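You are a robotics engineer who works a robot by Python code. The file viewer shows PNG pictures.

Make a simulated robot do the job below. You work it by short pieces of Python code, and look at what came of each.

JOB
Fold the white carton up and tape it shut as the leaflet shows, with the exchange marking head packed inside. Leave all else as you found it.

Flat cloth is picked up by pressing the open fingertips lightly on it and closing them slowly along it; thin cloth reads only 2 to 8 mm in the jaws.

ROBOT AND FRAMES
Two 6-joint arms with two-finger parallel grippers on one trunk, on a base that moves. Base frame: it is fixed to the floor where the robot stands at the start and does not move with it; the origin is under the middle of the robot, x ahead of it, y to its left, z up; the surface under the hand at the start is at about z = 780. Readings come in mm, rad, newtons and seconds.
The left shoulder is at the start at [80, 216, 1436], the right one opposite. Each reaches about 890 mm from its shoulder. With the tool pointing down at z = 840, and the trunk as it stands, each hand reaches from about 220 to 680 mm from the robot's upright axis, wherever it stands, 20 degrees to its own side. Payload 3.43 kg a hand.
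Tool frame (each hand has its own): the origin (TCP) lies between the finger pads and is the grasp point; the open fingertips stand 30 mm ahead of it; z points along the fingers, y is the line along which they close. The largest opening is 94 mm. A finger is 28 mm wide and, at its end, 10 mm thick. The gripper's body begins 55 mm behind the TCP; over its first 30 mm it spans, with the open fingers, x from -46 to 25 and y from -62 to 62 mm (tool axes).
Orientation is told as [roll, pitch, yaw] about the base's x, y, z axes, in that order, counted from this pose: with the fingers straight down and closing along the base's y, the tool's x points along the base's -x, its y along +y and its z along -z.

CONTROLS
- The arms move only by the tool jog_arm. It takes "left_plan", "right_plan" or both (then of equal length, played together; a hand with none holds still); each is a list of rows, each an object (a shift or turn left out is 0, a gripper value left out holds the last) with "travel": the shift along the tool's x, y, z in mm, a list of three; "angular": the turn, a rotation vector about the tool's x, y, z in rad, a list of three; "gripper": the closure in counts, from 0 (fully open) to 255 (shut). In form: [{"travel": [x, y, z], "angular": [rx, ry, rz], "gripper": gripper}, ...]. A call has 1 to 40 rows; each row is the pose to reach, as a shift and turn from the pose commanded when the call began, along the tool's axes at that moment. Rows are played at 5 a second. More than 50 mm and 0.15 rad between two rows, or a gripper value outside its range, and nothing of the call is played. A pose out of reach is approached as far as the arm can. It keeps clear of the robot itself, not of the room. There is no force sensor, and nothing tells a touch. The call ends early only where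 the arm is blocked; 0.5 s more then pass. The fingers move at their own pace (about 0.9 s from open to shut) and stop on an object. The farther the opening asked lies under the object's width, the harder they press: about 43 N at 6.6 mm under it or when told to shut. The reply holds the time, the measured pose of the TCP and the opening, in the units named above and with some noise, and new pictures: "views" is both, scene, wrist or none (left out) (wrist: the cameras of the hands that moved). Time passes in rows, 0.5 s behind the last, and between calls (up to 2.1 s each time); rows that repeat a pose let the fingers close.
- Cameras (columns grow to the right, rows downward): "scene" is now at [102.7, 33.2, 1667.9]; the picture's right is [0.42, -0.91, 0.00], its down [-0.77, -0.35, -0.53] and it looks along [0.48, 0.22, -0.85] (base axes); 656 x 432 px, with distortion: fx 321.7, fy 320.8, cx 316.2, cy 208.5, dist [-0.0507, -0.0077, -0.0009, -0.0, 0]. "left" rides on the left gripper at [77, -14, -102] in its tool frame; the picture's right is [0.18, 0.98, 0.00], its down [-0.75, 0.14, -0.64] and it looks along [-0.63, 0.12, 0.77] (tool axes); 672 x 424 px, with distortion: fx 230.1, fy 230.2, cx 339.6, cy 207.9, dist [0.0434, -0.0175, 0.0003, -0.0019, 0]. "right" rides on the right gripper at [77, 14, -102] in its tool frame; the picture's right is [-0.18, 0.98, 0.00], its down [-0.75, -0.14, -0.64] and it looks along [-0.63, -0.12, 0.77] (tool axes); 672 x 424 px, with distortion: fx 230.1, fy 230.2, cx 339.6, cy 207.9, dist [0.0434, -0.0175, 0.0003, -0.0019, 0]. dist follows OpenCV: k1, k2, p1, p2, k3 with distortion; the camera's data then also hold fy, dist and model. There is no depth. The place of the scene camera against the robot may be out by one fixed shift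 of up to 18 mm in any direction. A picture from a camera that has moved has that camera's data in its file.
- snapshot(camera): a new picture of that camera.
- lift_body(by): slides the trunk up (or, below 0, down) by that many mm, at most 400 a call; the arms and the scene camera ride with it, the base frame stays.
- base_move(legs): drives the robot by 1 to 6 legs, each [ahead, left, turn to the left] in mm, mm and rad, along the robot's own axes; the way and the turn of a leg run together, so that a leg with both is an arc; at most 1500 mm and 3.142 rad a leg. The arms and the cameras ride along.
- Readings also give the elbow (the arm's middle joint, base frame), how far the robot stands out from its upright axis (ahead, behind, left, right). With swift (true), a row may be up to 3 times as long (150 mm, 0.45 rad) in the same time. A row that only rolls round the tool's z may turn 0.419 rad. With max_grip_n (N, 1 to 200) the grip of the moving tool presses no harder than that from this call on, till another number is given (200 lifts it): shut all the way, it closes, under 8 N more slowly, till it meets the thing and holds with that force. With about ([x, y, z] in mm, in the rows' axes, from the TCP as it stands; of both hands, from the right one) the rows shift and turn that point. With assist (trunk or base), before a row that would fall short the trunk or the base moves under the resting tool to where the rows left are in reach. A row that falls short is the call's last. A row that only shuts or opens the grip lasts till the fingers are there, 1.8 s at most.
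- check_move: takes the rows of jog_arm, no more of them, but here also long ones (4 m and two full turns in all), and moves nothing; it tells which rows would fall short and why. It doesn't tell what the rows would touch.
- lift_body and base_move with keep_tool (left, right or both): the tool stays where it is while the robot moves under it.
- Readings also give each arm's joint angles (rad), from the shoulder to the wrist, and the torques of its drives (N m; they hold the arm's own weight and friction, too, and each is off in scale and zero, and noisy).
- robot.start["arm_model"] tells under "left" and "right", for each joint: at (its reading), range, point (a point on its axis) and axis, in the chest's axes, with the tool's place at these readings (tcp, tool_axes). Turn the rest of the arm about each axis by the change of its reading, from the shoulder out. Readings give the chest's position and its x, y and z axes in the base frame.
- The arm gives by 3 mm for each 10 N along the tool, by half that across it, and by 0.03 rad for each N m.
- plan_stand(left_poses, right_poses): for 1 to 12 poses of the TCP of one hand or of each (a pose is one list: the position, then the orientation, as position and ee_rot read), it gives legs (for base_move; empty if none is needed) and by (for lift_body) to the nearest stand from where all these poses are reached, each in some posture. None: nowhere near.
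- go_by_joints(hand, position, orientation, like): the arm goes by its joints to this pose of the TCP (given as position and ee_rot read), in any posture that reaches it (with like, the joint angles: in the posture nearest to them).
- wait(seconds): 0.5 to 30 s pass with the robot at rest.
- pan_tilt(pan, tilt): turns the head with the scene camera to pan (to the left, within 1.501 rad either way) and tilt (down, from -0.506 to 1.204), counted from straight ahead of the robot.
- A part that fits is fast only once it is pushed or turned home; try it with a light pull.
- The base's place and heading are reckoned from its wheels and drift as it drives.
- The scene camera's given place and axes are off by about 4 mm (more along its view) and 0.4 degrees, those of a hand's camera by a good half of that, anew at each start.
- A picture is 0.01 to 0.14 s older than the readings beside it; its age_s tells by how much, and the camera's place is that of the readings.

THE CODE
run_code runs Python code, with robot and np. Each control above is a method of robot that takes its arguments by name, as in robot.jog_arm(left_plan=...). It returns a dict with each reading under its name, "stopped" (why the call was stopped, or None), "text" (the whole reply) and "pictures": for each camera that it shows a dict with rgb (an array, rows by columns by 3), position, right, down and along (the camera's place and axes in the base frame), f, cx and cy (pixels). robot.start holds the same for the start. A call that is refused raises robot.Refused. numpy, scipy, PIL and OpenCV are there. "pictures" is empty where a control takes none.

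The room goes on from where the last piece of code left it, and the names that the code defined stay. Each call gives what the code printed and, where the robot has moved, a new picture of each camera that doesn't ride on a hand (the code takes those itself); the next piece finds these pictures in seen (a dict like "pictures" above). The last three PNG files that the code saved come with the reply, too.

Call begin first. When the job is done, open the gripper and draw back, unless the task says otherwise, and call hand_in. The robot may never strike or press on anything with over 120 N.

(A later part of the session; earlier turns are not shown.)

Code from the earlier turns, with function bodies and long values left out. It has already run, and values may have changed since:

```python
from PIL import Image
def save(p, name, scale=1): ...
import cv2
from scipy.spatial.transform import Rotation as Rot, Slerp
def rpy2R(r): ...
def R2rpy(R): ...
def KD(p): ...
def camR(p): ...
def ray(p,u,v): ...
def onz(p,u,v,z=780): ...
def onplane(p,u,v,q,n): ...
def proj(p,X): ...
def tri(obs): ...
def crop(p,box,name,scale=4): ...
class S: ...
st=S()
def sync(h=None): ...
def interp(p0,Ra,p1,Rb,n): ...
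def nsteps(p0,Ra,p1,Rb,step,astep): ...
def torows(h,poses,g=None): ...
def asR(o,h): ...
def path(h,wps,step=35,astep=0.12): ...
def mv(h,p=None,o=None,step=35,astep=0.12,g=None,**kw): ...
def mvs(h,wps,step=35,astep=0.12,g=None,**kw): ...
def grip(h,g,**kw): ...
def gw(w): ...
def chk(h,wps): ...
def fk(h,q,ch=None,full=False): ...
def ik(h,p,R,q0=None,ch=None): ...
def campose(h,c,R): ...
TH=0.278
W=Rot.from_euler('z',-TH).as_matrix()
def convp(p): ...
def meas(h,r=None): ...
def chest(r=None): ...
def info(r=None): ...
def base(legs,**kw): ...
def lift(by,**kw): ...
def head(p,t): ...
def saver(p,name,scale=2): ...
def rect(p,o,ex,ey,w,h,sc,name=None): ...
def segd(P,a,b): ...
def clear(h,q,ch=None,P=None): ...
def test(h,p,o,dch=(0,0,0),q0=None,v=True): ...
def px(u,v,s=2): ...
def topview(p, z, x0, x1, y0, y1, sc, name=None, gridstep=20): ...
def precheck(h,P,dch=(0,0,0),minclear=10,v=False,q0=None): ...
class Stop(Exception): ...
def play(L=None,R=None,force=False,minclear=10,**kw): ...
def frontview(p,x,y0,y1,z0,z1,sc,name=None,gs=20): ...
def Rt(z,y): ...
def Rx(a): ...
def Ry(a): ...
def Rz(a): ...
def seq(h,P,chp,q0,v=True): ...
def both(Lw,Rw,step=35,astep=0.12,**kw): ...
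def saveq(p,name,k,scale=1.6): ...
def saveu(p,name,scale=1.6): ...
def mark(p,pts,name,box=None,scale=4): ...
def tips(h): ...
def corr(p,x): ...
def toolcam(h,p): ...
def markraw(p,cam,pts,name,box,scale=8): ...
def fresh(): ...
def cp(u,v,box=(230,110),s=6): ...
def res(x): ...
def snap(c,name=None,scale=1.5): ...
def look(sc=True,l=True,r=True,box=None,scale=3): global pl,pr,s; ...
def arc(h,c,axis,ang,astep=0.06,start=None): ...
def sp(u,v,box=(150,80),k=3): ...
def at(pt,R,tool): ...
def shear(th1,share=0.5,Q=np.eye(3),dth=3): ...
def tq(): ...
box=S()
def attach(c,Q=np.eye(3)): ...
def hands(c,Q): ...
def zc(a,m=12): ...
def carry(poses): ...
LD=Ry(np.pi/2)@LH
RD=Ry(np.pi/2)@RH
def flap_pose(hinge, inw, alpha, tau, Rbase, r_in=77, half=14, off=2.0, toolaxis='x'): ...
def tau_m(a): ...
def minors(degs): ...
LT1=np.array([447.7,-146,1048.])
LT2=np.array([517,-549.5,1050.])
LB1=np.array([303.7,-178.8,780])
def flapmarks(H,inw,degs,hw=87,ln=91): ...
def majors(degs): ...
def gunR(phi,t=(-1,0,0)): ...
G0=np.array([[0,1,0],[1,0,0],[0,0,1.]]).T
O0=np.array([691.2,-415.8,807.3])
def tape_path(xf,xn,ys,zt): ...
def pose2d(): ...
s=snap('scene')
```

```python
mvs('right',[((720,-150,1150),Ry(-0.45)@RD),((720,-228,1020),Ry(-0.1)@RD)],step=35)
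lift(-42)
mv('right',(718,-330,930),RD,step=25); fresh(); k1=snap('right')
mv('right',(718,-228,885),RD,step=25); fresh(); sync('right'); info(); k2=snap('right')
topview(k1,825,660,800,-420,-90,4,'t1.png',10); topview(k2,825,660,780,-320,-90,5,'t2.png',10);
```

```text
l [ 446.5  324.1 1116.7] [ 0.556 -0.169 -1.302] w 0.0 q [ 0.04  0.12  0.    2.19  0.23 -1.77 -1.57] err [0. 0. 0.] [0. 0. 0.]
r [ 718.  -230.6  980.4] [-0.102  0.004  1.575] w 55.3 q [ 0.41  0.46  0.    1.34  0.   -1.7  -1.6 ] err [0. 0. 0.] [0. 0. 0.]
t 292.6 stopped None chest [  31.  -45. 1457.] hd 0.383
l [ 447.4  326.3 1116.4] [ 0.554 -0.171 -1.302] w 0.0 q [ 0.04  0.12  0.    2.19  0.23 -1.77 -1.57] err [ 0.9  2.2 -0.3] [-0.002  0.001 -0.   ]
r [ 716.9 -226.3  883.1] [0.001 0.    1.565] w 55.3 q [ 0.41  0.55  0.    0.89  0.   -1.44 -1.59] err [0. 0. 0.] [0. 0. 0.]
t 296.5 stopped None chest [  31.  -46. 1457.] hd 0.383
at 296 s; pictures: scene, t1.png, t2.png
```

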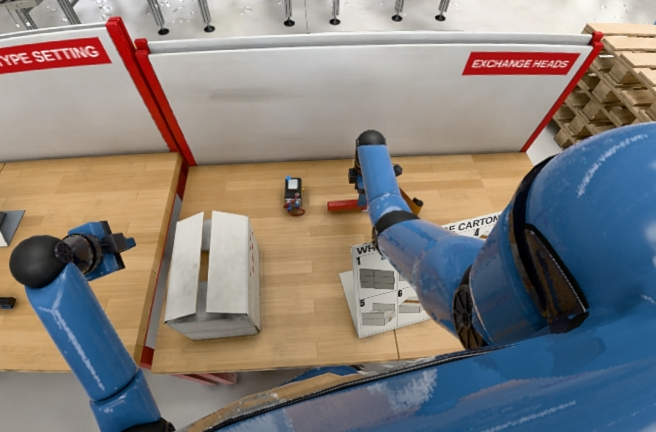

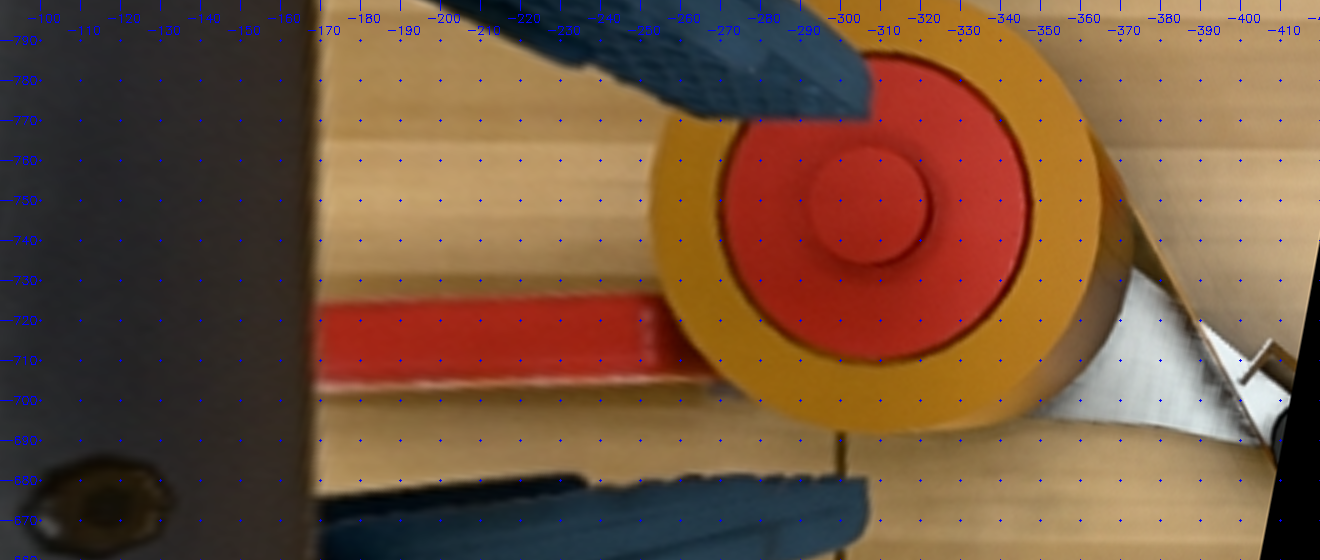

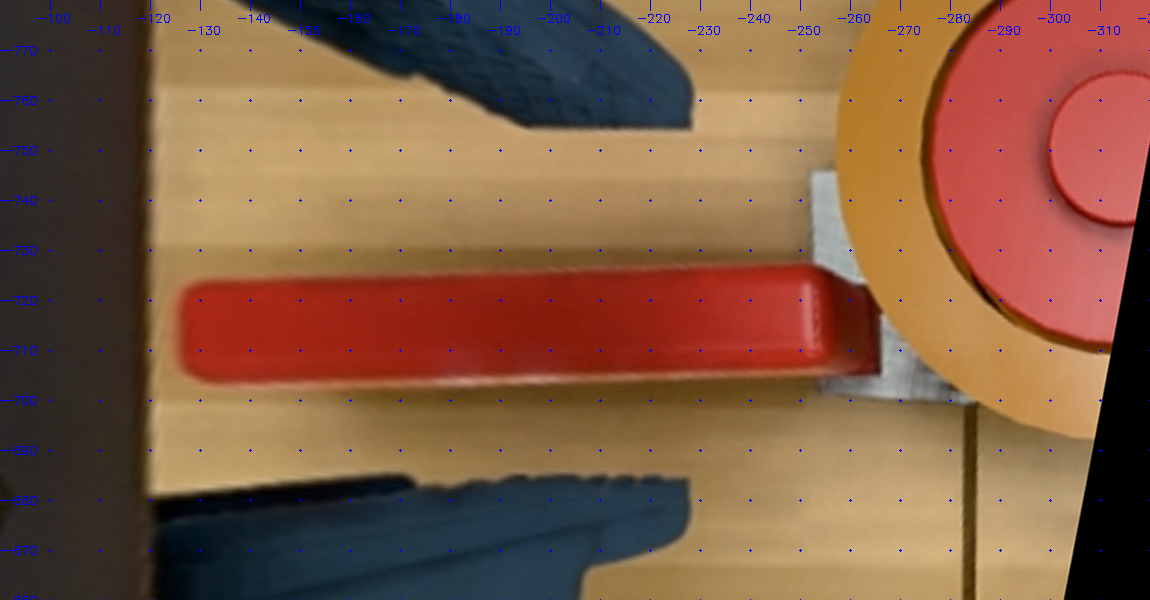

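```python
RG=Rz(0.025)@RD
mv('right',(716,-233,860),RG,step=10,g=gw(45)); mv('right',(716,-233,830.5),RG,step=6); fresh(); info()
grip('right',255); fresh(); info(); tq()
st.gpick=(meas('right'),st.cmd['right'],pose2d())
k3=snap('right'); saver(k3,'r0.png',1.5)
mv('right',(716,-233,870),RG,step=5); fresh(); info(); tq()
k4=snap('right'); saver(k4,'r1.png',1.5)
s=snap('scene'); crop(s,(300,130,460,260),'s.png',6)
```

```text
l [ 447.4  326.  1116.5] [ 0.555 -0.17  -1.3  ] w 0.0 q [ 0.04  0.12  0.    2.19  0.23 -1.77 -1.57] err [ 0.9  1.9 -0.2] [-0.001  0.001  0.002]
r [ 717.  -233.   829.7] [ 0.005 -0.001  1.595] w 45.2 q [ 0.42  0.68  0.    0.48  0.   -1.16 -1.63] err [ 1.  -0.  -0.8] [ 0.001  0.005 -0.001]
t 299.2 stopped None chest [  31.  -46. 1457.] hd 0.383
l [ 447.1  326.1 1116.6] [ 0.554 -0.171 -1.3  ] w 0.0 q [ 0.04  0.12  0.    2.19  0.23 -1.77 -1.57] err [ 0.6  2.  -0.1] [-0.002  0.001  0.002]
r [ 716.8 -233.2  830.2] [ 0.001 -0.002  1.597] w 21.8 q [ 0.42  0.68  0.    0.47  0.   -1.15 -1.63] err [ 0.8 -0.2 -0.3] [0.002 0.001 0.001]
t 300.9 stopped None chest [  30.  -46. 1457.] hd 0.383
tq L [-0.88, 12.39, 0.78, 5.56, 0.4, 0.76, 0.09] R [0.11, 19.0, -0.31, 6.07, 0.32, 0.23, -0.04]
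l [ 448.4  324.6 1115.9] [ 0.553 -0.168 -1.301] w 0.0 q [ 0.04  0.12  0.    2.19  0.23 -1.77 -1.57] err [ 1.9  0.5 -0.8] [0.    0.003 0.   ]
r [ 717.4 -234.3  870.9] [ 0.002 -0.013  1.596] w 21.8 q [ 0.42  0.56  0.    0.82  0.01 -1.39 -1.64] err [ 1.4 -1.3  0.9] [0.013 0.002 0.   ]
t 303.4 stopped None chest [  32.  -44. 1457.] hd 0.383
tq L [-1.41, 11.98, 1.1, 5.45, 0.42, 0.8, 0.1] R [0.37, 21.7, 0.06, 8.45, -0.34, 0.23, -0.01]
at 303 s; pictures: scene, r0.png, r1.png, s.png
```

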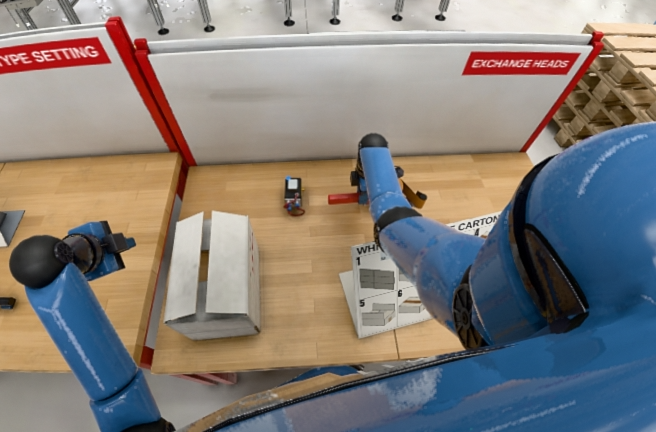

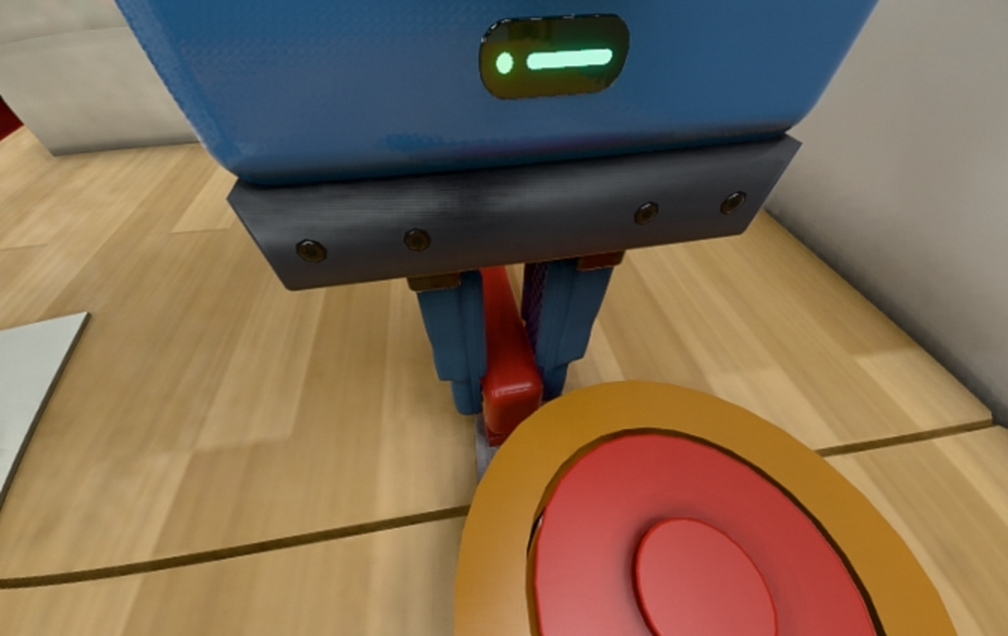

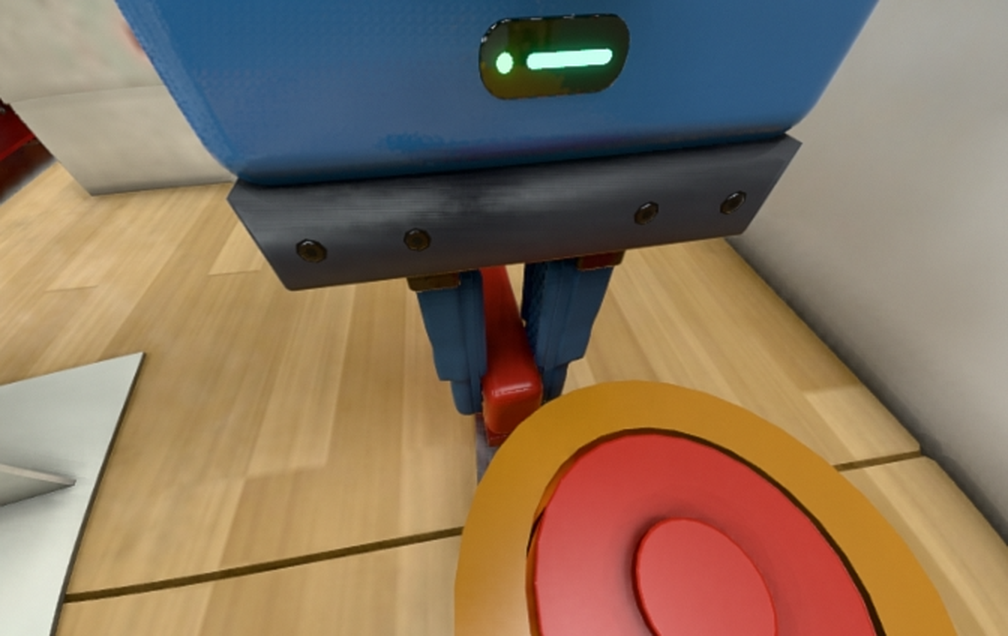

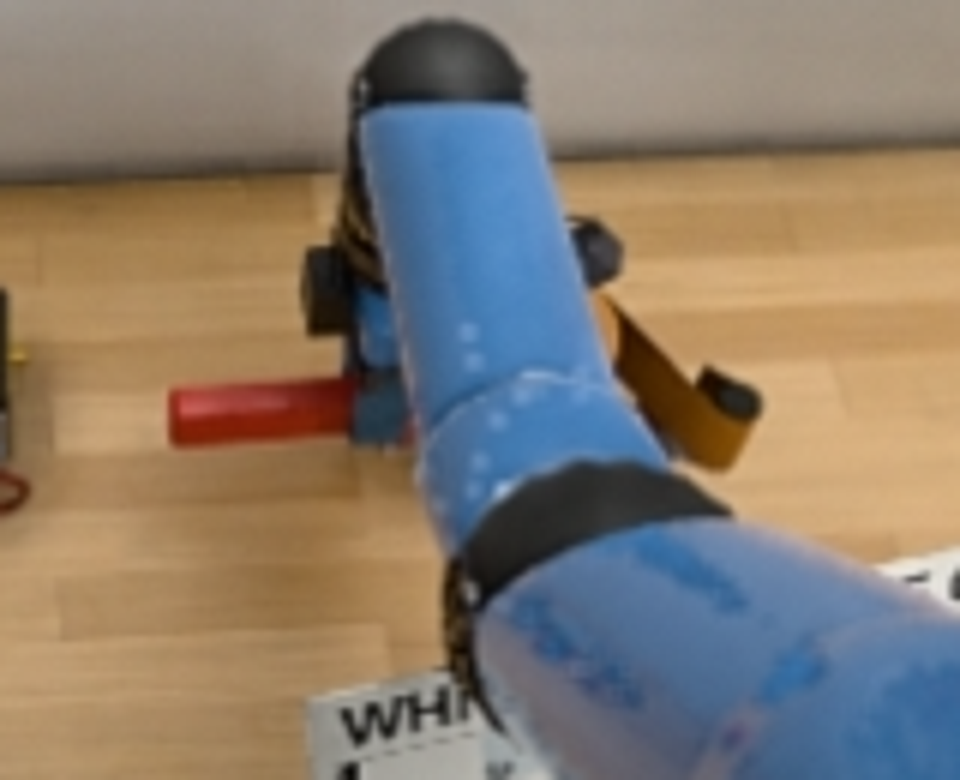

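```python
(Pp,Rp)=st.gpick[0]
ROL=Rp.T@(np.array([691,-420.5,807.3])-Pp); BLADE=Rp.T@(np.array([717.4,-408.2,807.3])-Pp); ROLLC=Rp.T@(np.array([748.7,-311.3,807.3])-Pp); print(ROL,BLADE,ROLLC)
GT=np.array([[-1,0,0],[0,-1,0],[0,0,-1.]])   # tool axes in gun (a,b,c)
def gunpose(o,phi,t=(-1,0,0)):
    R=gunR(np.radians(phi),t)@GT; return np.array(o,float)-R@ROL,R
mv('right',(716,-225,960),RG,step=15)
lift(42)
mvs('right',[((720,-60,1080),Rx(0.5)@Ry(-0.1)@RD),((690,90,1170),Rx(1.2)@RD),((660,150,1250),Rx(np.pi/2)@RD)],step=25,astep=0.08); info()
res=[]
TP=[gunpose(o,f) for o,f in tape_path(587,324,189,977)]; TP[0]=gunpose((587+25,189,917),-12)
for yaw in (0.3,0.45,0.6,0.75):
  for sx in (60,80,100,120):
    for sy in (-140,-100,-60):
      for cz in (1330,1380,1430):
        c=np.array([sx,sy,cz])-Rz(yaw)@np.array([80,-216,0]); ch=(c,Rz(yaw)); q=np.array([0.3,0.9,0,0.5,1.5,-1.5,-1.5]); ok=True; mm=9; cl=999; q4=9
        for p,R in TP:
            q,ep,er,m=ik('right',p,R,q,ch); mm=min(mm,m); q4=min(q4,q[3]); cl=min(cl,min(clear('right',q,ch).values()))
            if ep>1: ok=False;break
        if ok and q4>0.35: res.append((round(mm,2),cl,round(q4,2),yaw,np.round(c)))
for r_ in sorted([r_ for r_ in res if r_[1]>35],key=lambda r_:-r_[0])[:25]: print(r_)
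```

```text
[186.63   30.708  22.558] [175.026   3.994  22.554] [ 78.979 -29.834  22.712]
l [ 447.7  325.1 1158.6] [ 0.553 -0.168 -1.301] w 0.0 q [ 0.04  0.12  0.    2.19  0.23 -1.77 -1.57] err [0. 0. 0.] [0. 0. 0.]
r [ 716.8 -225.3 1002.2] [ 0.002 -0.013  1.596] w 21.8 q [ 0.41  0.52  0.    1.19  0.01 -1.71 -1.62] err [0. 0. 0.] [0. 0. 0.]
t 306.4 stopped None chest [  34.  -44. 1498.] hd 0.383
l [ 447.4  325.4 1158.9] [ 0.553 -0.168 -1.301] w 0.0 q [ 0.04  0.12  0.    2.19  0.23 -1.77 -1.57] err [-0.3  0.3  0.3] [0. 0. 0.]
r [ 659.6  152.6 1248.2] [ 0.175 -1.551  1.398] w 21.8 q [ 0.06  0.43  0.    1.46  1.44 -1.26 -1.22] err [-0.4  2.6 -1.8] [-0.019  0.003  0.002]
t 311.3 stopped None chest [  33.  -44. 1498.] hd 0.383
(0.24, 72, np.float64(0.45), 0.3, array([ -40.,   43., 1430.]))
(0.24, 72, np.float64(0.45), 0.45, array([ -66.,   20., 1430.]))
(0.24, 72, np.float64(0.45), 0.6, array([ -88.,   -7., 1430.]))
(0.24, 72, np.float64(0.45), 0.75, array([-106.,  -36., 1430.]))
(0.23, 64, np.float64(0.72), 0.3, array([ -20.,   43., 1430.]))
(0.23, 64, np.float64(0.72), 0.45, array([ -46.,   20., 1430.]))
(0.23, 64, np.float64(0.72), 0.6, array([ -68.,   -7., 1430.]))
(0.23, 64, np.float64(0.72), 0.75, array([ -86.,  -36., 1430.]))
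(0.21, 79, np.float64(0.55), 0.3, array([ -40.,   83., 1430.]))
(0.21, 79, np.float64(0.55), 0.45, array([ -66.,   60., 1430.]))
(0.21, 79, np.float64(0.55), 0.6, array([ -88.,   33., 1430.]))
(0.21, 79, np.float64(0.55), 0.75, array([-106.,    4., 1430.]))
(0.19, 88, np.float64(0.59), 0.3, array([ -40.,  123., 1430.]))
(0.19, 72, np.float64(0.78), 0.3, array([ -20.,   83., 1430.]))
(0.19, 88, np.float64(0.59), 0.45, array([ -66.,  100., 1430.]))
(0.19, 72, np.float64(0.78), 0.45, array([ -46.,   60., 1430.]))
(0.19, 88, np.float64(0.59), 0.6, array([ -88.,   73., 1430.]))
(0.19, 72, np.float64(0.78), 0.6, array([ -68.,   33., 1430.]))
(0.19, 88, np.float64(0.59), 0.75, array([-106.,   44., 1430.]))
(0.19, 72, np.float64(0.78), 0.75, array([ -86.,    4., 1430.]))
(0.18, 81, np.float64(0.8), 0.3, array([ -20.,  123., 1430.]))
(0.18, 81, np.float64(0.8), 0.45, array([ -46.,  100., 1430.]))
(0.18, 81, np.float64(0.8), 0.6, array([ -68.,   73., 1430.]))
(0.18, 81, np.float64(0.8), 0.75, array([ -86.,   44., 1430.]))
(0.11, 57, np.float64(0.56), 0.3, array([ -60.,   43., 1380.]))
at 311 s; pictures: scene
```

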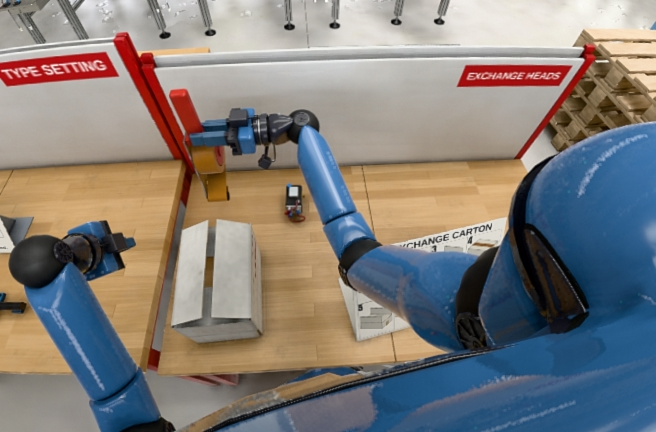

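```python
def goto(x,y,yaw,**kw):
    x0,y0,h0=pose2d(); d=Rz(-h0)@np.array([x-x0,y-y0,0]); legs=[[float(d[0]),float(d[1]),0]]
    if abs(yaw-h0)>0.01: legs.append([0,0,float(yaw-h0)])
    base(legs,**kw); print(pose2d())
goto(-62,55,0.45,keep_tool='right')
lift(-55,keep_tool='right')
head(-0.2,1.0)
test('left',(400,380,1100),Ry(-0.3)@Rx(-0.7)@LD)
test('left',(600,380,1060),Rx(-1.1)@LD)
test('left',(480,189,1007),(0,-0.35,0))
test('left',(450,275,1000),Rx(-0.7)@LD)
```

```text
l [ 332.8  450.8 1157.9] [ 0.553 -0.17  -1.234] w 0.0 q [ 0.04  0.12  0.    2.19  0.23 -1.77 -1.57] err [0. 0. 0.] [0. 0. 0.]
r [ 658.4  149.8 1246.2] [ 0.108 -1.56   1.465] w 21.8 q [ 0.36  0.6   0.    1.18  1.54 -1.49 -1.36] err [0. 0. 0.] [0. 0. 0.]
t 315.6 stopped None chest [ -58.   56. 1498.] hd 0.452
(np.float64(-60.09899330632581), np.float64(58.33276098014052), 0.45199999999999996)
l [ 330.5  452.5 1102.9] [ 0.553 -0.17  -1.234] w 0.0 q [ 0.04  0.12  0.    2.19  0.23 -1.77 -1.57] err [0. 0. 0.] [0. 0. 0.]
r [ 658.3  150.7 1248.1] [ 0.123 -1.56   1.447] w 21.8 q [ 0.36  0.63  0.    1.3   1.53 -1.49 -1.21] err [0. 0. 0.] [0. 0. 0.]
t 317.2 stopped None chest [ -60.   56. 1444.] hd 0.452
l [ 400  380 1100] q [ 0.03  0.46  0.    1.6   0.84 -2.01 -1.77] err 0.8 0.003 margin 0.0 elbow [  89.  374. 1135.] {'up': 571, 'fore': 581, 'hand': 507, 'cam': 623, 'fing': 454}
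l [ 600  380 1060] q [-0.06  1.09  0.    0.22  0.99 -1.62 -1.99] err 73.4 0.167 margin 0.18 elbow [ 232.  413. 1311.] {'up': 590, 'fore': 594, 'hand': 491, 'cam': 593, 'fing': 429}
l [ 480  189 1007] q [-0.64  0.44  0.    1.46 -0.07 -1.56  0.18] err 0.0 0.0 margin 0.45 elbow [ 103.  249. 1132.] {'up': 464, 'fore': 315, 'hand': 270, 'cam': 296, 'fing': 280}
l [ 450  275 1000] q [-0.22  0.57  0.    1.12  0.7  -1.8  -1.67] err 0.0 0.0 margin 0.21 elbow [ 138.  335. 1158.] {'up': 518, 'fore': 494, 'hand': 391, 'cam': 511, 'fing': 353}
at 318 s; pictures: scene
```

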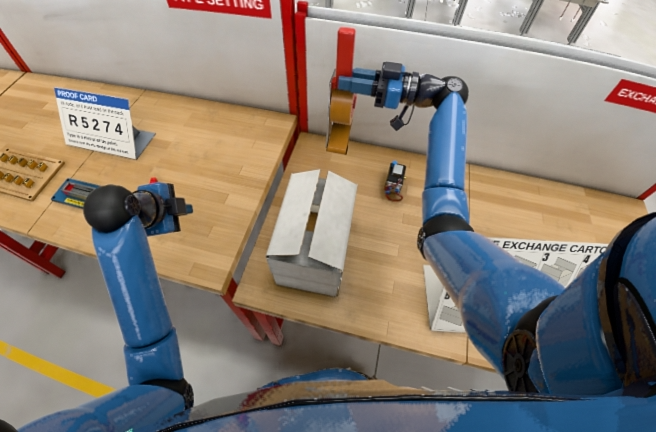

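```python
fresh(); sync()
mv('left',(380,420,1090),Ry(-0.35)@Rx(-0.6)@LD,step=30)
TP=[gunpose(o,f) for o,f in tape_path(587,324,189,977)]; TP[0]=gunpose((587+25,189,917),-12)
chk('right',[gunpose((630,189,1060),-5)]+TP)
seq('right',TP,(0,0,0),st.last['right_joint angles'],v=False);
q=st.last['right_joint angles']
for p,R in TP: q=test('right',p,R,q0=q)[0]
for x in (120,80,40):
    print(x); chk('right',[((300,189,1150),TP[5][1]),((x,200,1130),Rz(-0.5)@TP[5][1])])
```

```text
every row is in reach
r [ 681.  166. 1093.] q [ 0.34  0.78  0.    0.52  1.6  -1.46 -1.63] err 0.0 0.0 margin 0.49 elbow [ 386.  -72. 1213.] {'up': 126, 'fore': 101, 'hand': 196, 'cam': 238, 'fing': 295}
r [ 677.  166. 1089.] q [ 0.34  0.76  0.    0.54  1.6  -1.46 -1.57] err 0.0 0.0 margin 0.51 elbow [ 382.  -72. 1208.] {'up': 123, 'fore': 96, 'hand': 191, 'cam': 233, 'fing': 292}
r [ 677.  166. 1149.] q [ 0.34  0.68  0.    0.89  1.57 -1.46 -1.31] err 0.0 0.0 margin 0.55 elbow [ 361.  -74. 1185.] {'up': 112, 'fore': 96, 'hand': 208, 'cam': 233, 'fing': 304}
r [ 634.  166. 1172.] q [ 0.33  0.52  0.    1.24  1.55 -1.45 -1.29] err 0.0 0.0 margin 0.56 elbow [ 317.  -78. 1148.] {'up': 113, 'fore': 83, 'hand': 183, 'cam': 215, 'fing': 286}
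r [ 486.  166. 1176.] q [ 0.28  0.11  0.    1.85  1.51 -1.41 -1.17] err 0.0 0.0 margin 0.59 elbow [ 183.  -90. 1088.] {'up': 195, 'fore': 91, 'hand': 106, 'cam': 154, 'fing': 235}
r [ 322.  166. 1178.] q [ 0.16 -0.33  0.    2.3   1.45 -1.3  -1.33] err 0.0 0.0 margin 0.27 elbow [  28. -127. 1089.] {'up': 326, 'fore': 156, 'hand': 146, 'cam': 191, 'fing': 260}
r [ 184.  166. 1116.] q [-0.25 -0.74  0.    2.32  1.56 -0.88 -2.47] err 0.0 0.0 margin 0.25 elbow [ -60. -242. 1151.] {'up': 428, 'fore': 233, 'hand': 223, 'cam': 234, 'fing': 318}
r [ 177.  166. 1049.] q [-0.29 -0.71  0.    2.09  1.74 -0.84 -2.79] err 0.0 0.0 margin 0.22 elbow [ -48. -245. 1145.] {'up': 422, 'fore': 213, 'hand': 203, 'cam': 221, 'fing': 305}
r [ 261.  166. 1099.] q [ 0.05 -0.53  0.    2.18  1.54 -1.17 -1.93] err 0.0 0.0 margin 0.39 elbow [ -34. -162. 1113.] {'up': 390, 'fore': 164, 'hand': 154, 'cam': 198, 'fing': 267}
120
right hand would fall short: row 2 (row 2: the arm can't take that pose from this posture; short by 84.0 mm and 0.227 rad; no clear posture reaches the last pose from here; it does with the base -71.0 mm ahead and 71.0 to the left; it does with the tool turned by [-0.087, 0.017, 0.524] rad about the base axes; with assist the robot looks for a place from which the rows are in reach)
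80
right hand would fall short: row 2 (row 2: the arm can't take that pose from this posture; short by 109.0 mm and 0.244 rad; no clear posture reaches the last pose from here; it does with the base -141.0 mm ahead and 141.0 to the left; with assist the robot looks for a place from which the rows are in reach)
40
right hand would fall short: row 2 (row 2: the arm can't take that pose from this posture; short by 146.0 mm and 0.279 rad; no clear posture reaches the last pose from here; it does with the base -141.0 mm ahead and 141.0 to the left; with assist the robot looks for a place from which the rows are in reach)
at 321 s; pictures: scene
```

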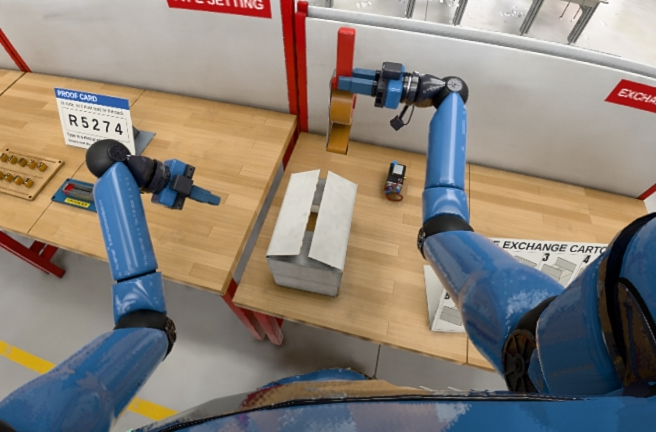

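```python
def gunmeas():
    P,R=meas('right'); return P+R@ROL,R
def gunpts():
    P,R=meas('right'); return [P+R@(X+[0,0,d]) for X in (ROL,BLADE) for d in(-24,24)]+[P+R@(ROLLC+[0,0,-27])]
mv('right',*gunpose((640,189,1020),-10),step=20)
test('left',(520,360,1050),Rz(0.3)@Rx(-0.75)@Ry(-0.1)@LD)
mv('left',(520,360,1050),Rz(0.3)@Rx(-0.75)@Ry(-0.1)@LD,step=25); fresh(); info(); print(gunmeas()[0])
pl=snap('left'); s=snap('scene')
def markr(p,pts,name,scale=2,box=None):
    # marks points, then turns the picture upright
    im=Image.fromarray(p['rgb']); box=box or (0,0,im.width,im.height); im=im.crop(box)
    im=np.array(im.resize((int(im.width*scale),int(im.height*scale)),Image.BICUBIC))
    if len(pts):
        for u,v in proj(p,pts): cv2.circle(im,(int((u+.5-box[0])*scale),int((v+.5-box[1])*scale)),3,(255,0,255),-1)
    up=np.array([0,0,1.]); k=int(np.argmax([-p['down']@up,p['right']@up,p['down']@up,-p['right']@up]))
    Image.fromarray(np.ascontiguousarray(np.rot90(im,k))).save(name)
markr(pl,gunpts(),'l.png'); mark(s,gunpts(),'s.png',(240,70,420,310),4.5)
topview(s,974,280,640,20,380,3,'t1.png');
```

```text
l [ 520  360 1050] q [-0.09  0.68  0.    1.04  0.75 -1.62 -1.51] err 0.0 0.0 margin 0.38 elbow [ 160.  375. 1187.] {'up': 546, 'fore': 550, 'hand': 480, 'cam': 583, 'fing': 440}
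l [ 520.9  359.  1051.7] [ 0.095 -0.749 -1.265] w 0.0 q [-0.09  0.68  0.    1.05  0.75 -1.63 -1.5 ] err [ 0.9 -1.   1.7] [-0.     0.004  0.002]
r [ 701.2  168.  1198.6] [ 1.579 -1.395 -0.01 ] w 21.8 q [ 0.34  0.77  0.    0.89  1.56 -1.46 -1.31] err [-1.4  1.6  0.1] [ 0.001  0.001 -0.002]
t 324.6 stopped None chest [ -59.   55. 1444.] hd 0.452
[ 638.401  190.944 1020.249]
at 325 s; pictures: scene, l.png, s.png, t1.png
```

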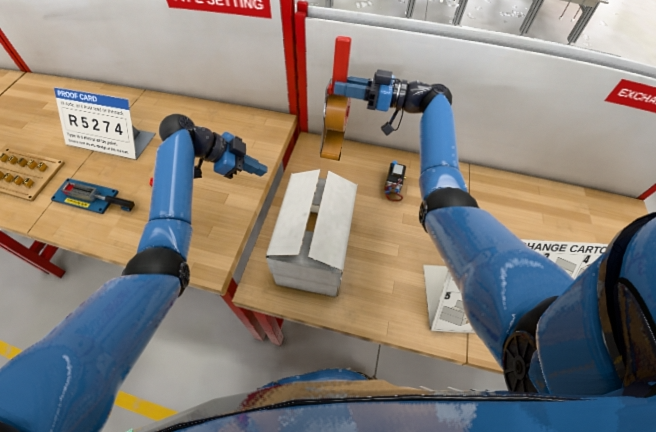

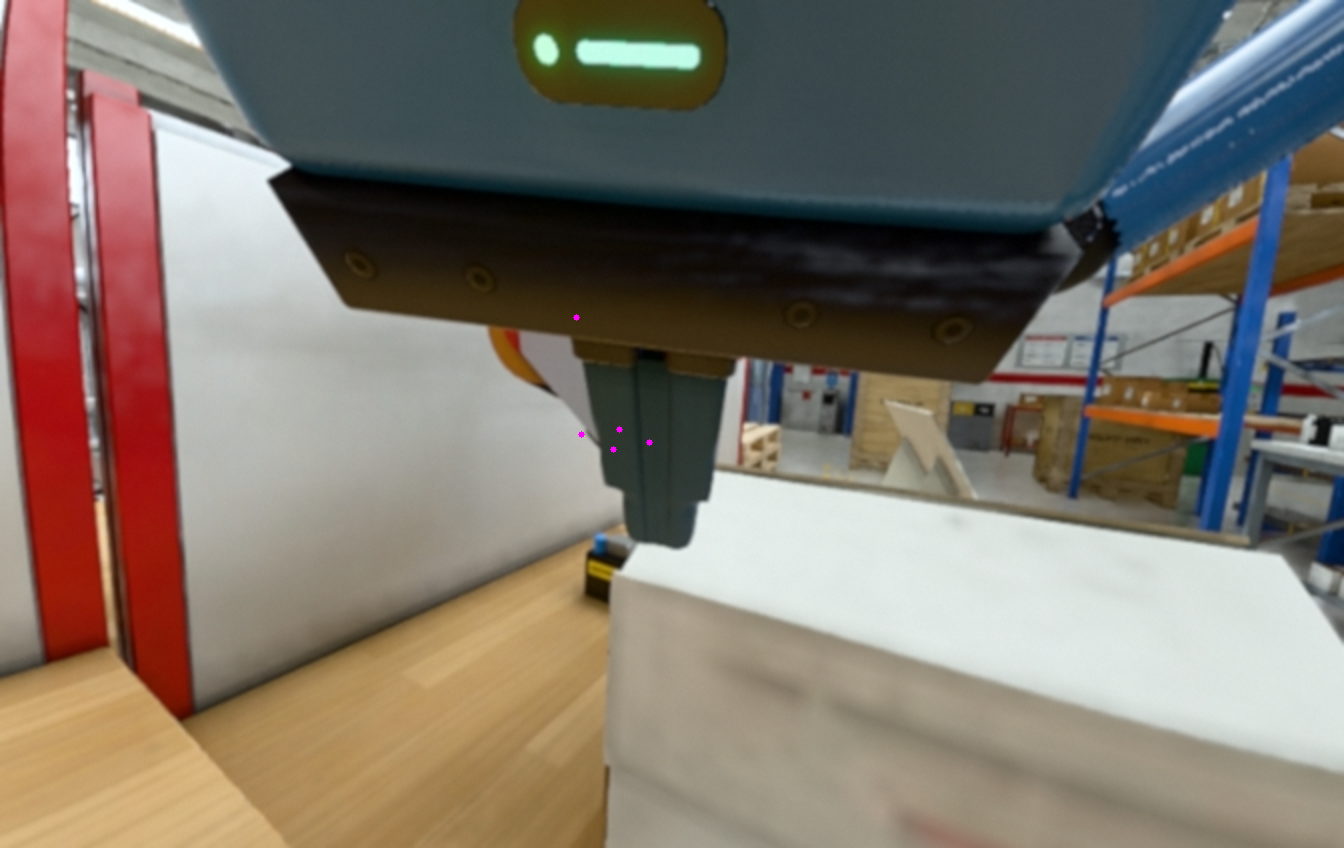

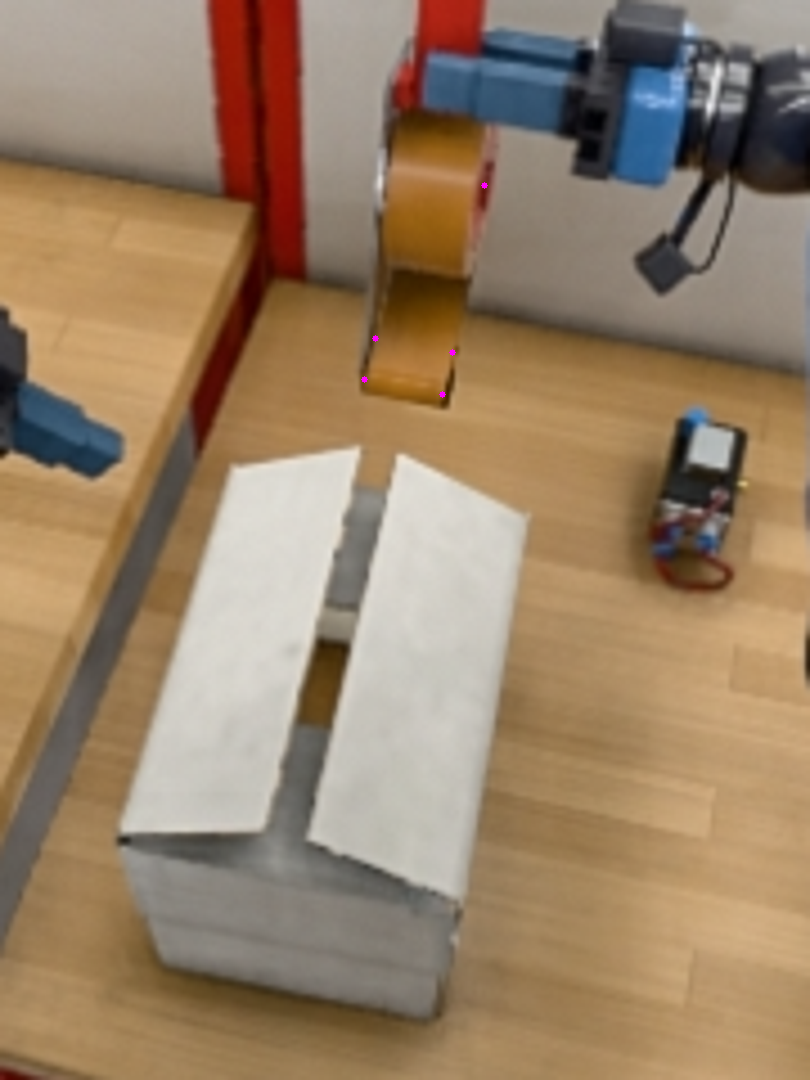

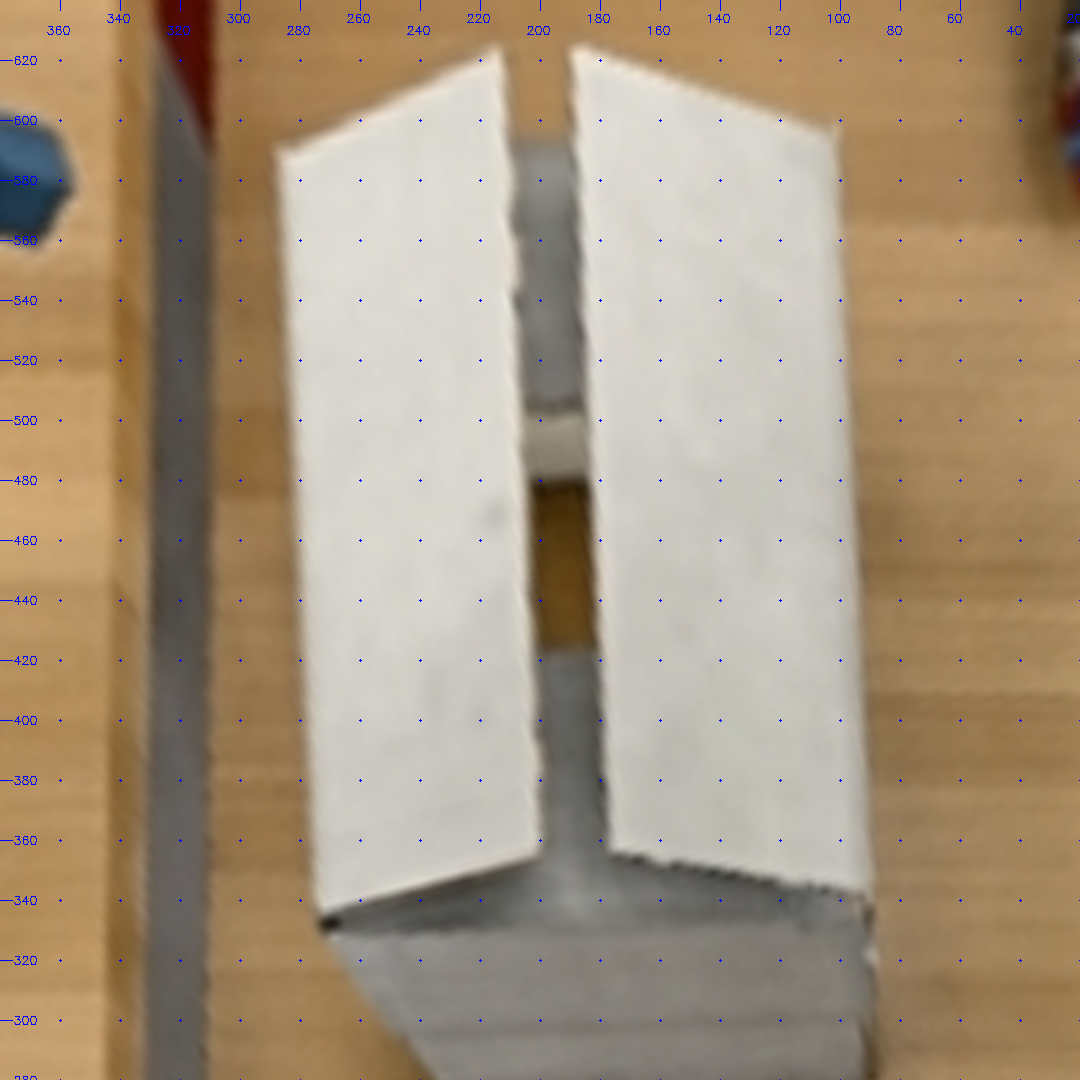

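```python
def setbox(cx,cy,yaw,zt):
    box.c=np.array([cx,cy,zt],float); box.Q=Rz(yaw); box.yaw=yaw
def B(x,y,z): return box.c+box.Q@np.array([x,y,z],float)
BL,BW=131.,92.5
def boxpts(dz=-3): return [B(x,y,z) for x in(-BL,BL) for y in(-BW,BW) for z in (dz,-103)]
setbox(463,187.5,np.radians(2.8),976)
markr(pl,boxpts(),'l0.png',1.6)
mvs('left',[((470,300,1110),Ry(-0.4)@Rx(-0.3)@LD),((380,190,1110),(0,-0.45,0.05))],step=25,g=gw(50)); fresh(); info()
pl=snap('left'); markr(pl,boxpts()+gunpts(),'l.png',2)
```

```text
l [ 381.1  189.2 1111. ] [ 0.    -0.45   0.049] w 49.9 q [-0.71  0.26  0.    2.06 -0.14 -1.9   0.24] err [ 1.1 -0.8  1. ] [-0.     0.    -0.001]
r [ 700.6  166.3 1197.2] [ 1.579 -1.395 -0.01 ] w 21.8 q [ 0.34  0.77  0.    0.89  1.56 -1.46 -1.31] err [-2.  -0.1 -1.3] [ 0.001  0.001 -0.002]
t 329.6 stopped None chest [ -59.   56. 1445.] hd 0.452
at 330 s; pictures: scene, l0.png, l.png
```

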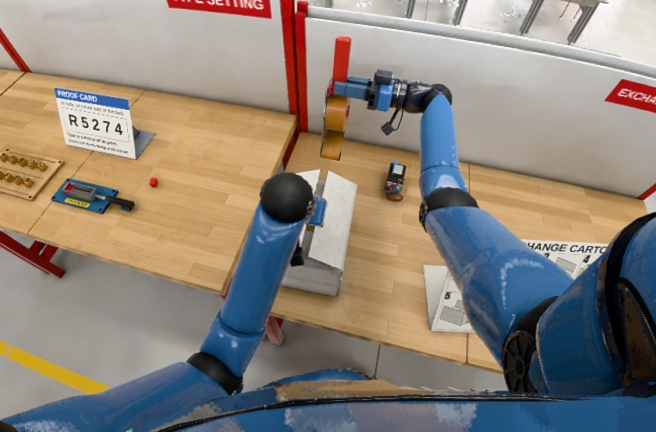

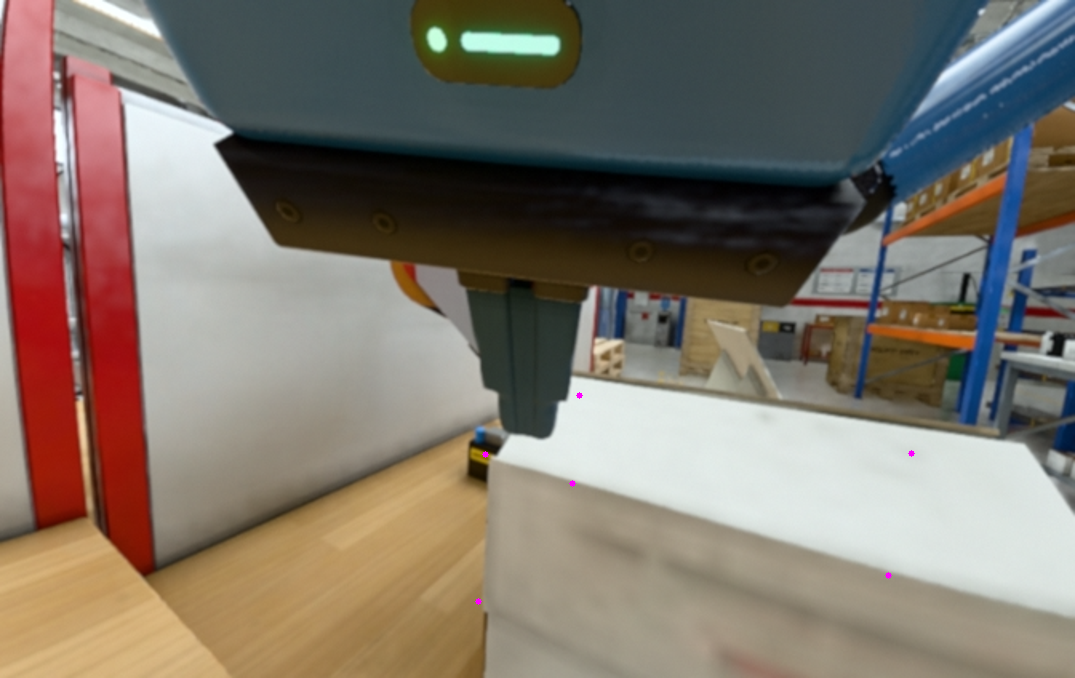

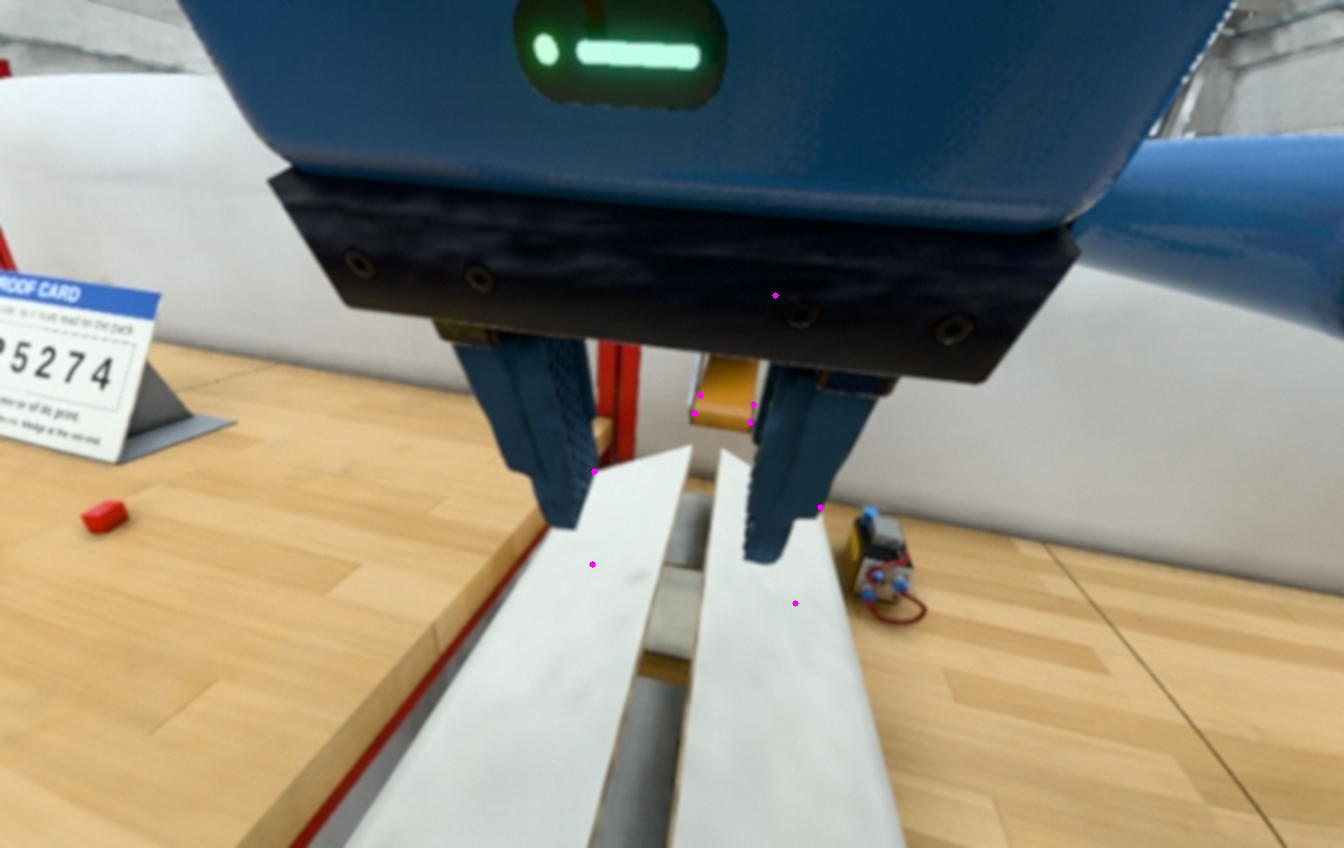

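```python
setbox(459.5,187.5,np.radians(2.8),975)
def L1(x,z,pitch=-0.35):
    R=box.Q@rpy2R((0,pitch,0)); return at(B(x,0,z),R,(14,0,30)),R
sync('left')
mvs('left',[L1(40,60)],step=25,g=gw(40)); mvs('left',[L1(40,10)],step=6); mvs('left',[L1(40,0),L1(40,-3)],step=2); fresh(); info(); tq()
pl=snap('left'); markr(pl,boxpts(0)+gunpts(),'l.png',2)
s=snap('scene'); mark(s,boxpts(0),'s.png',(240,70,420,310),4)
```

```text
l [ 501.6  189.  1008.9] [-0.004 -0.357  0.055] w 39.5 q [-0.64  0.5   0.    1.36 -0.08 -1.52  0.23] err [-0.7 -0.6  3.9] [-0.003 -0.007  0.005]
r [ 700.3  166.  1197.4] [ 1.58  -1.399 -0.011] w 21.8 q [ 0.34  0.77  0.    0.89  1.56 -1.46 -1.32] err [-2.3 -0.5 -1.1] [ 0.002 -0.003 -0.002]
t 335.6 stopped None chest [ -60.   56. 1444.] hd 0.452
tq L [-0.93, 15.12, 1.33, 3.67, 0.18, 0.02, 0.09] R [-0.45, 25.76, -0.36, 8.8, 2.6, 0.41, -0.03]
at 336 s; pictures: scene, l.png, s.png
```

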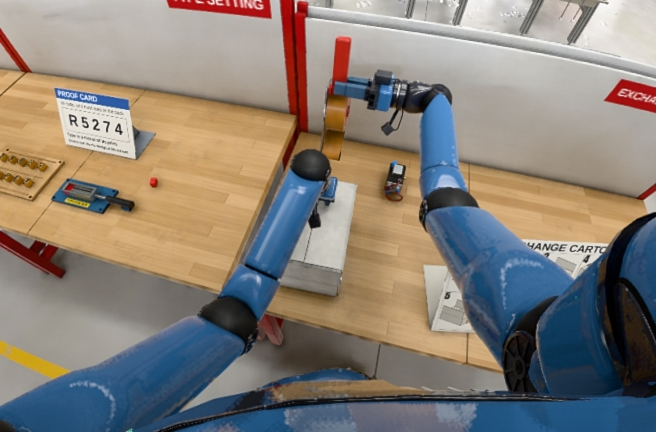

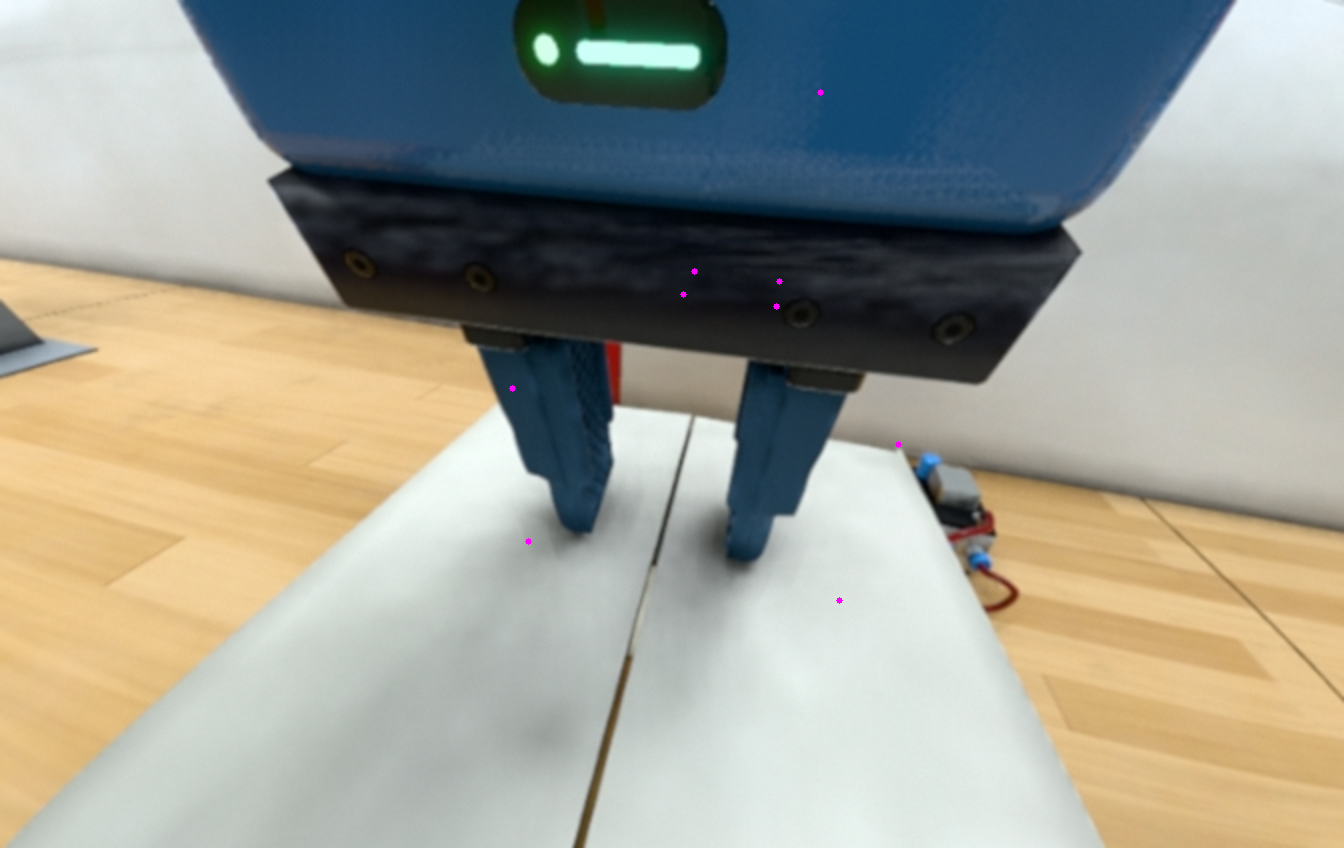

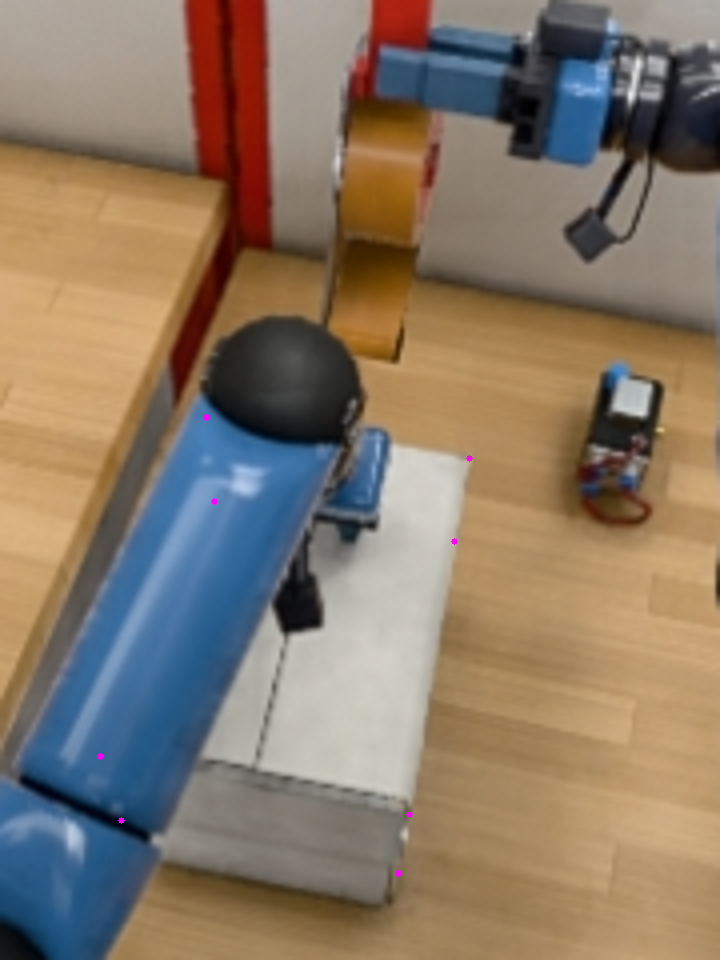

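```python
def GP(x,z,phi,y=0):
    t=box.Q@np.array([-1,0,0.]); return gunpose(B(x,y,z),phi,t)
def gstate(tag=''):
    P,R=meas('right'); o=box.Q.T@(P+R@ROL-box.c); pc,Rc=st.cmd['right']; oc=box.Q.T@(pc+Rc@ROL-box.c)
    rv=Rot.from_matrix(Rc.T@R).as_rotvec(); le=meas('left')[0]-st.cmd['left'][0]
    print(tag,'cmd',np.round(oc,1),'is',np.round(o,1),'d',np.round(o-oc,1),'rot',np.round(rv,3),'q7 tq',st.last['right_joint torques'][6],'w',st.last['right_width'],'Lerr',np.round(le,1))
def gmv(pts,step=4,astep=0.04,**kw):
    # straight lines of the roller's axis, in box coordinates (x,z,phi)
    P=[]; cur=np.array(st.g,float)
    for p in pts:
        p=np.array(p,float); n=max(1,int(np.ceil(max(np.linalg.norm(p[:2]-cur[:2])/step,abs(np.radians(p[2]-cur[2]))/astep))))
        P+=[GP(*(cur+(p-cur)*(i/n))) for i in range(1,n+1)]; cur=p
    play(R=P,**kw); st.g=cur
sync('right')
mvs('right',[GP(162,20,-15)],step=10,astep=0.05); st.g=(162,20,-15)
gmv([(158,-58,-15)],step=10); fresh(); gstate()
for x in (150,147,144,141):
    gmv([(x,-58,-15)],step=2); gstate()
```

```text
PRE: unreachable right 3 [ 698.  177. 1128.] [ 1.57 -1.31  0.05] [ 0.33  0.98  0.    0.24  1.6  -1.5  -1.66] 0.0 0.0
Traceback (most recent call last):
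  File "code79", line 17, in <module>
    gmv([(158,-58,-15)],step=10); fresh(); gstate()
    ~~~^^^^^^^^^^^^^^^^^^^^^^^^^
  File "code79", line 14, in gmv
    play(R=P,**kw); st.g=cur
    ~~~~^^^^^^^^^^
  File "code20", line 18, in play
    if R and not precheck('right',R,minclear=minclear): raise Stop('right pre')
                                                        ^^^^^^^^^^^^^^^^^^^^^^^
Stop: right pre
at 337 s; pictures: scene
```

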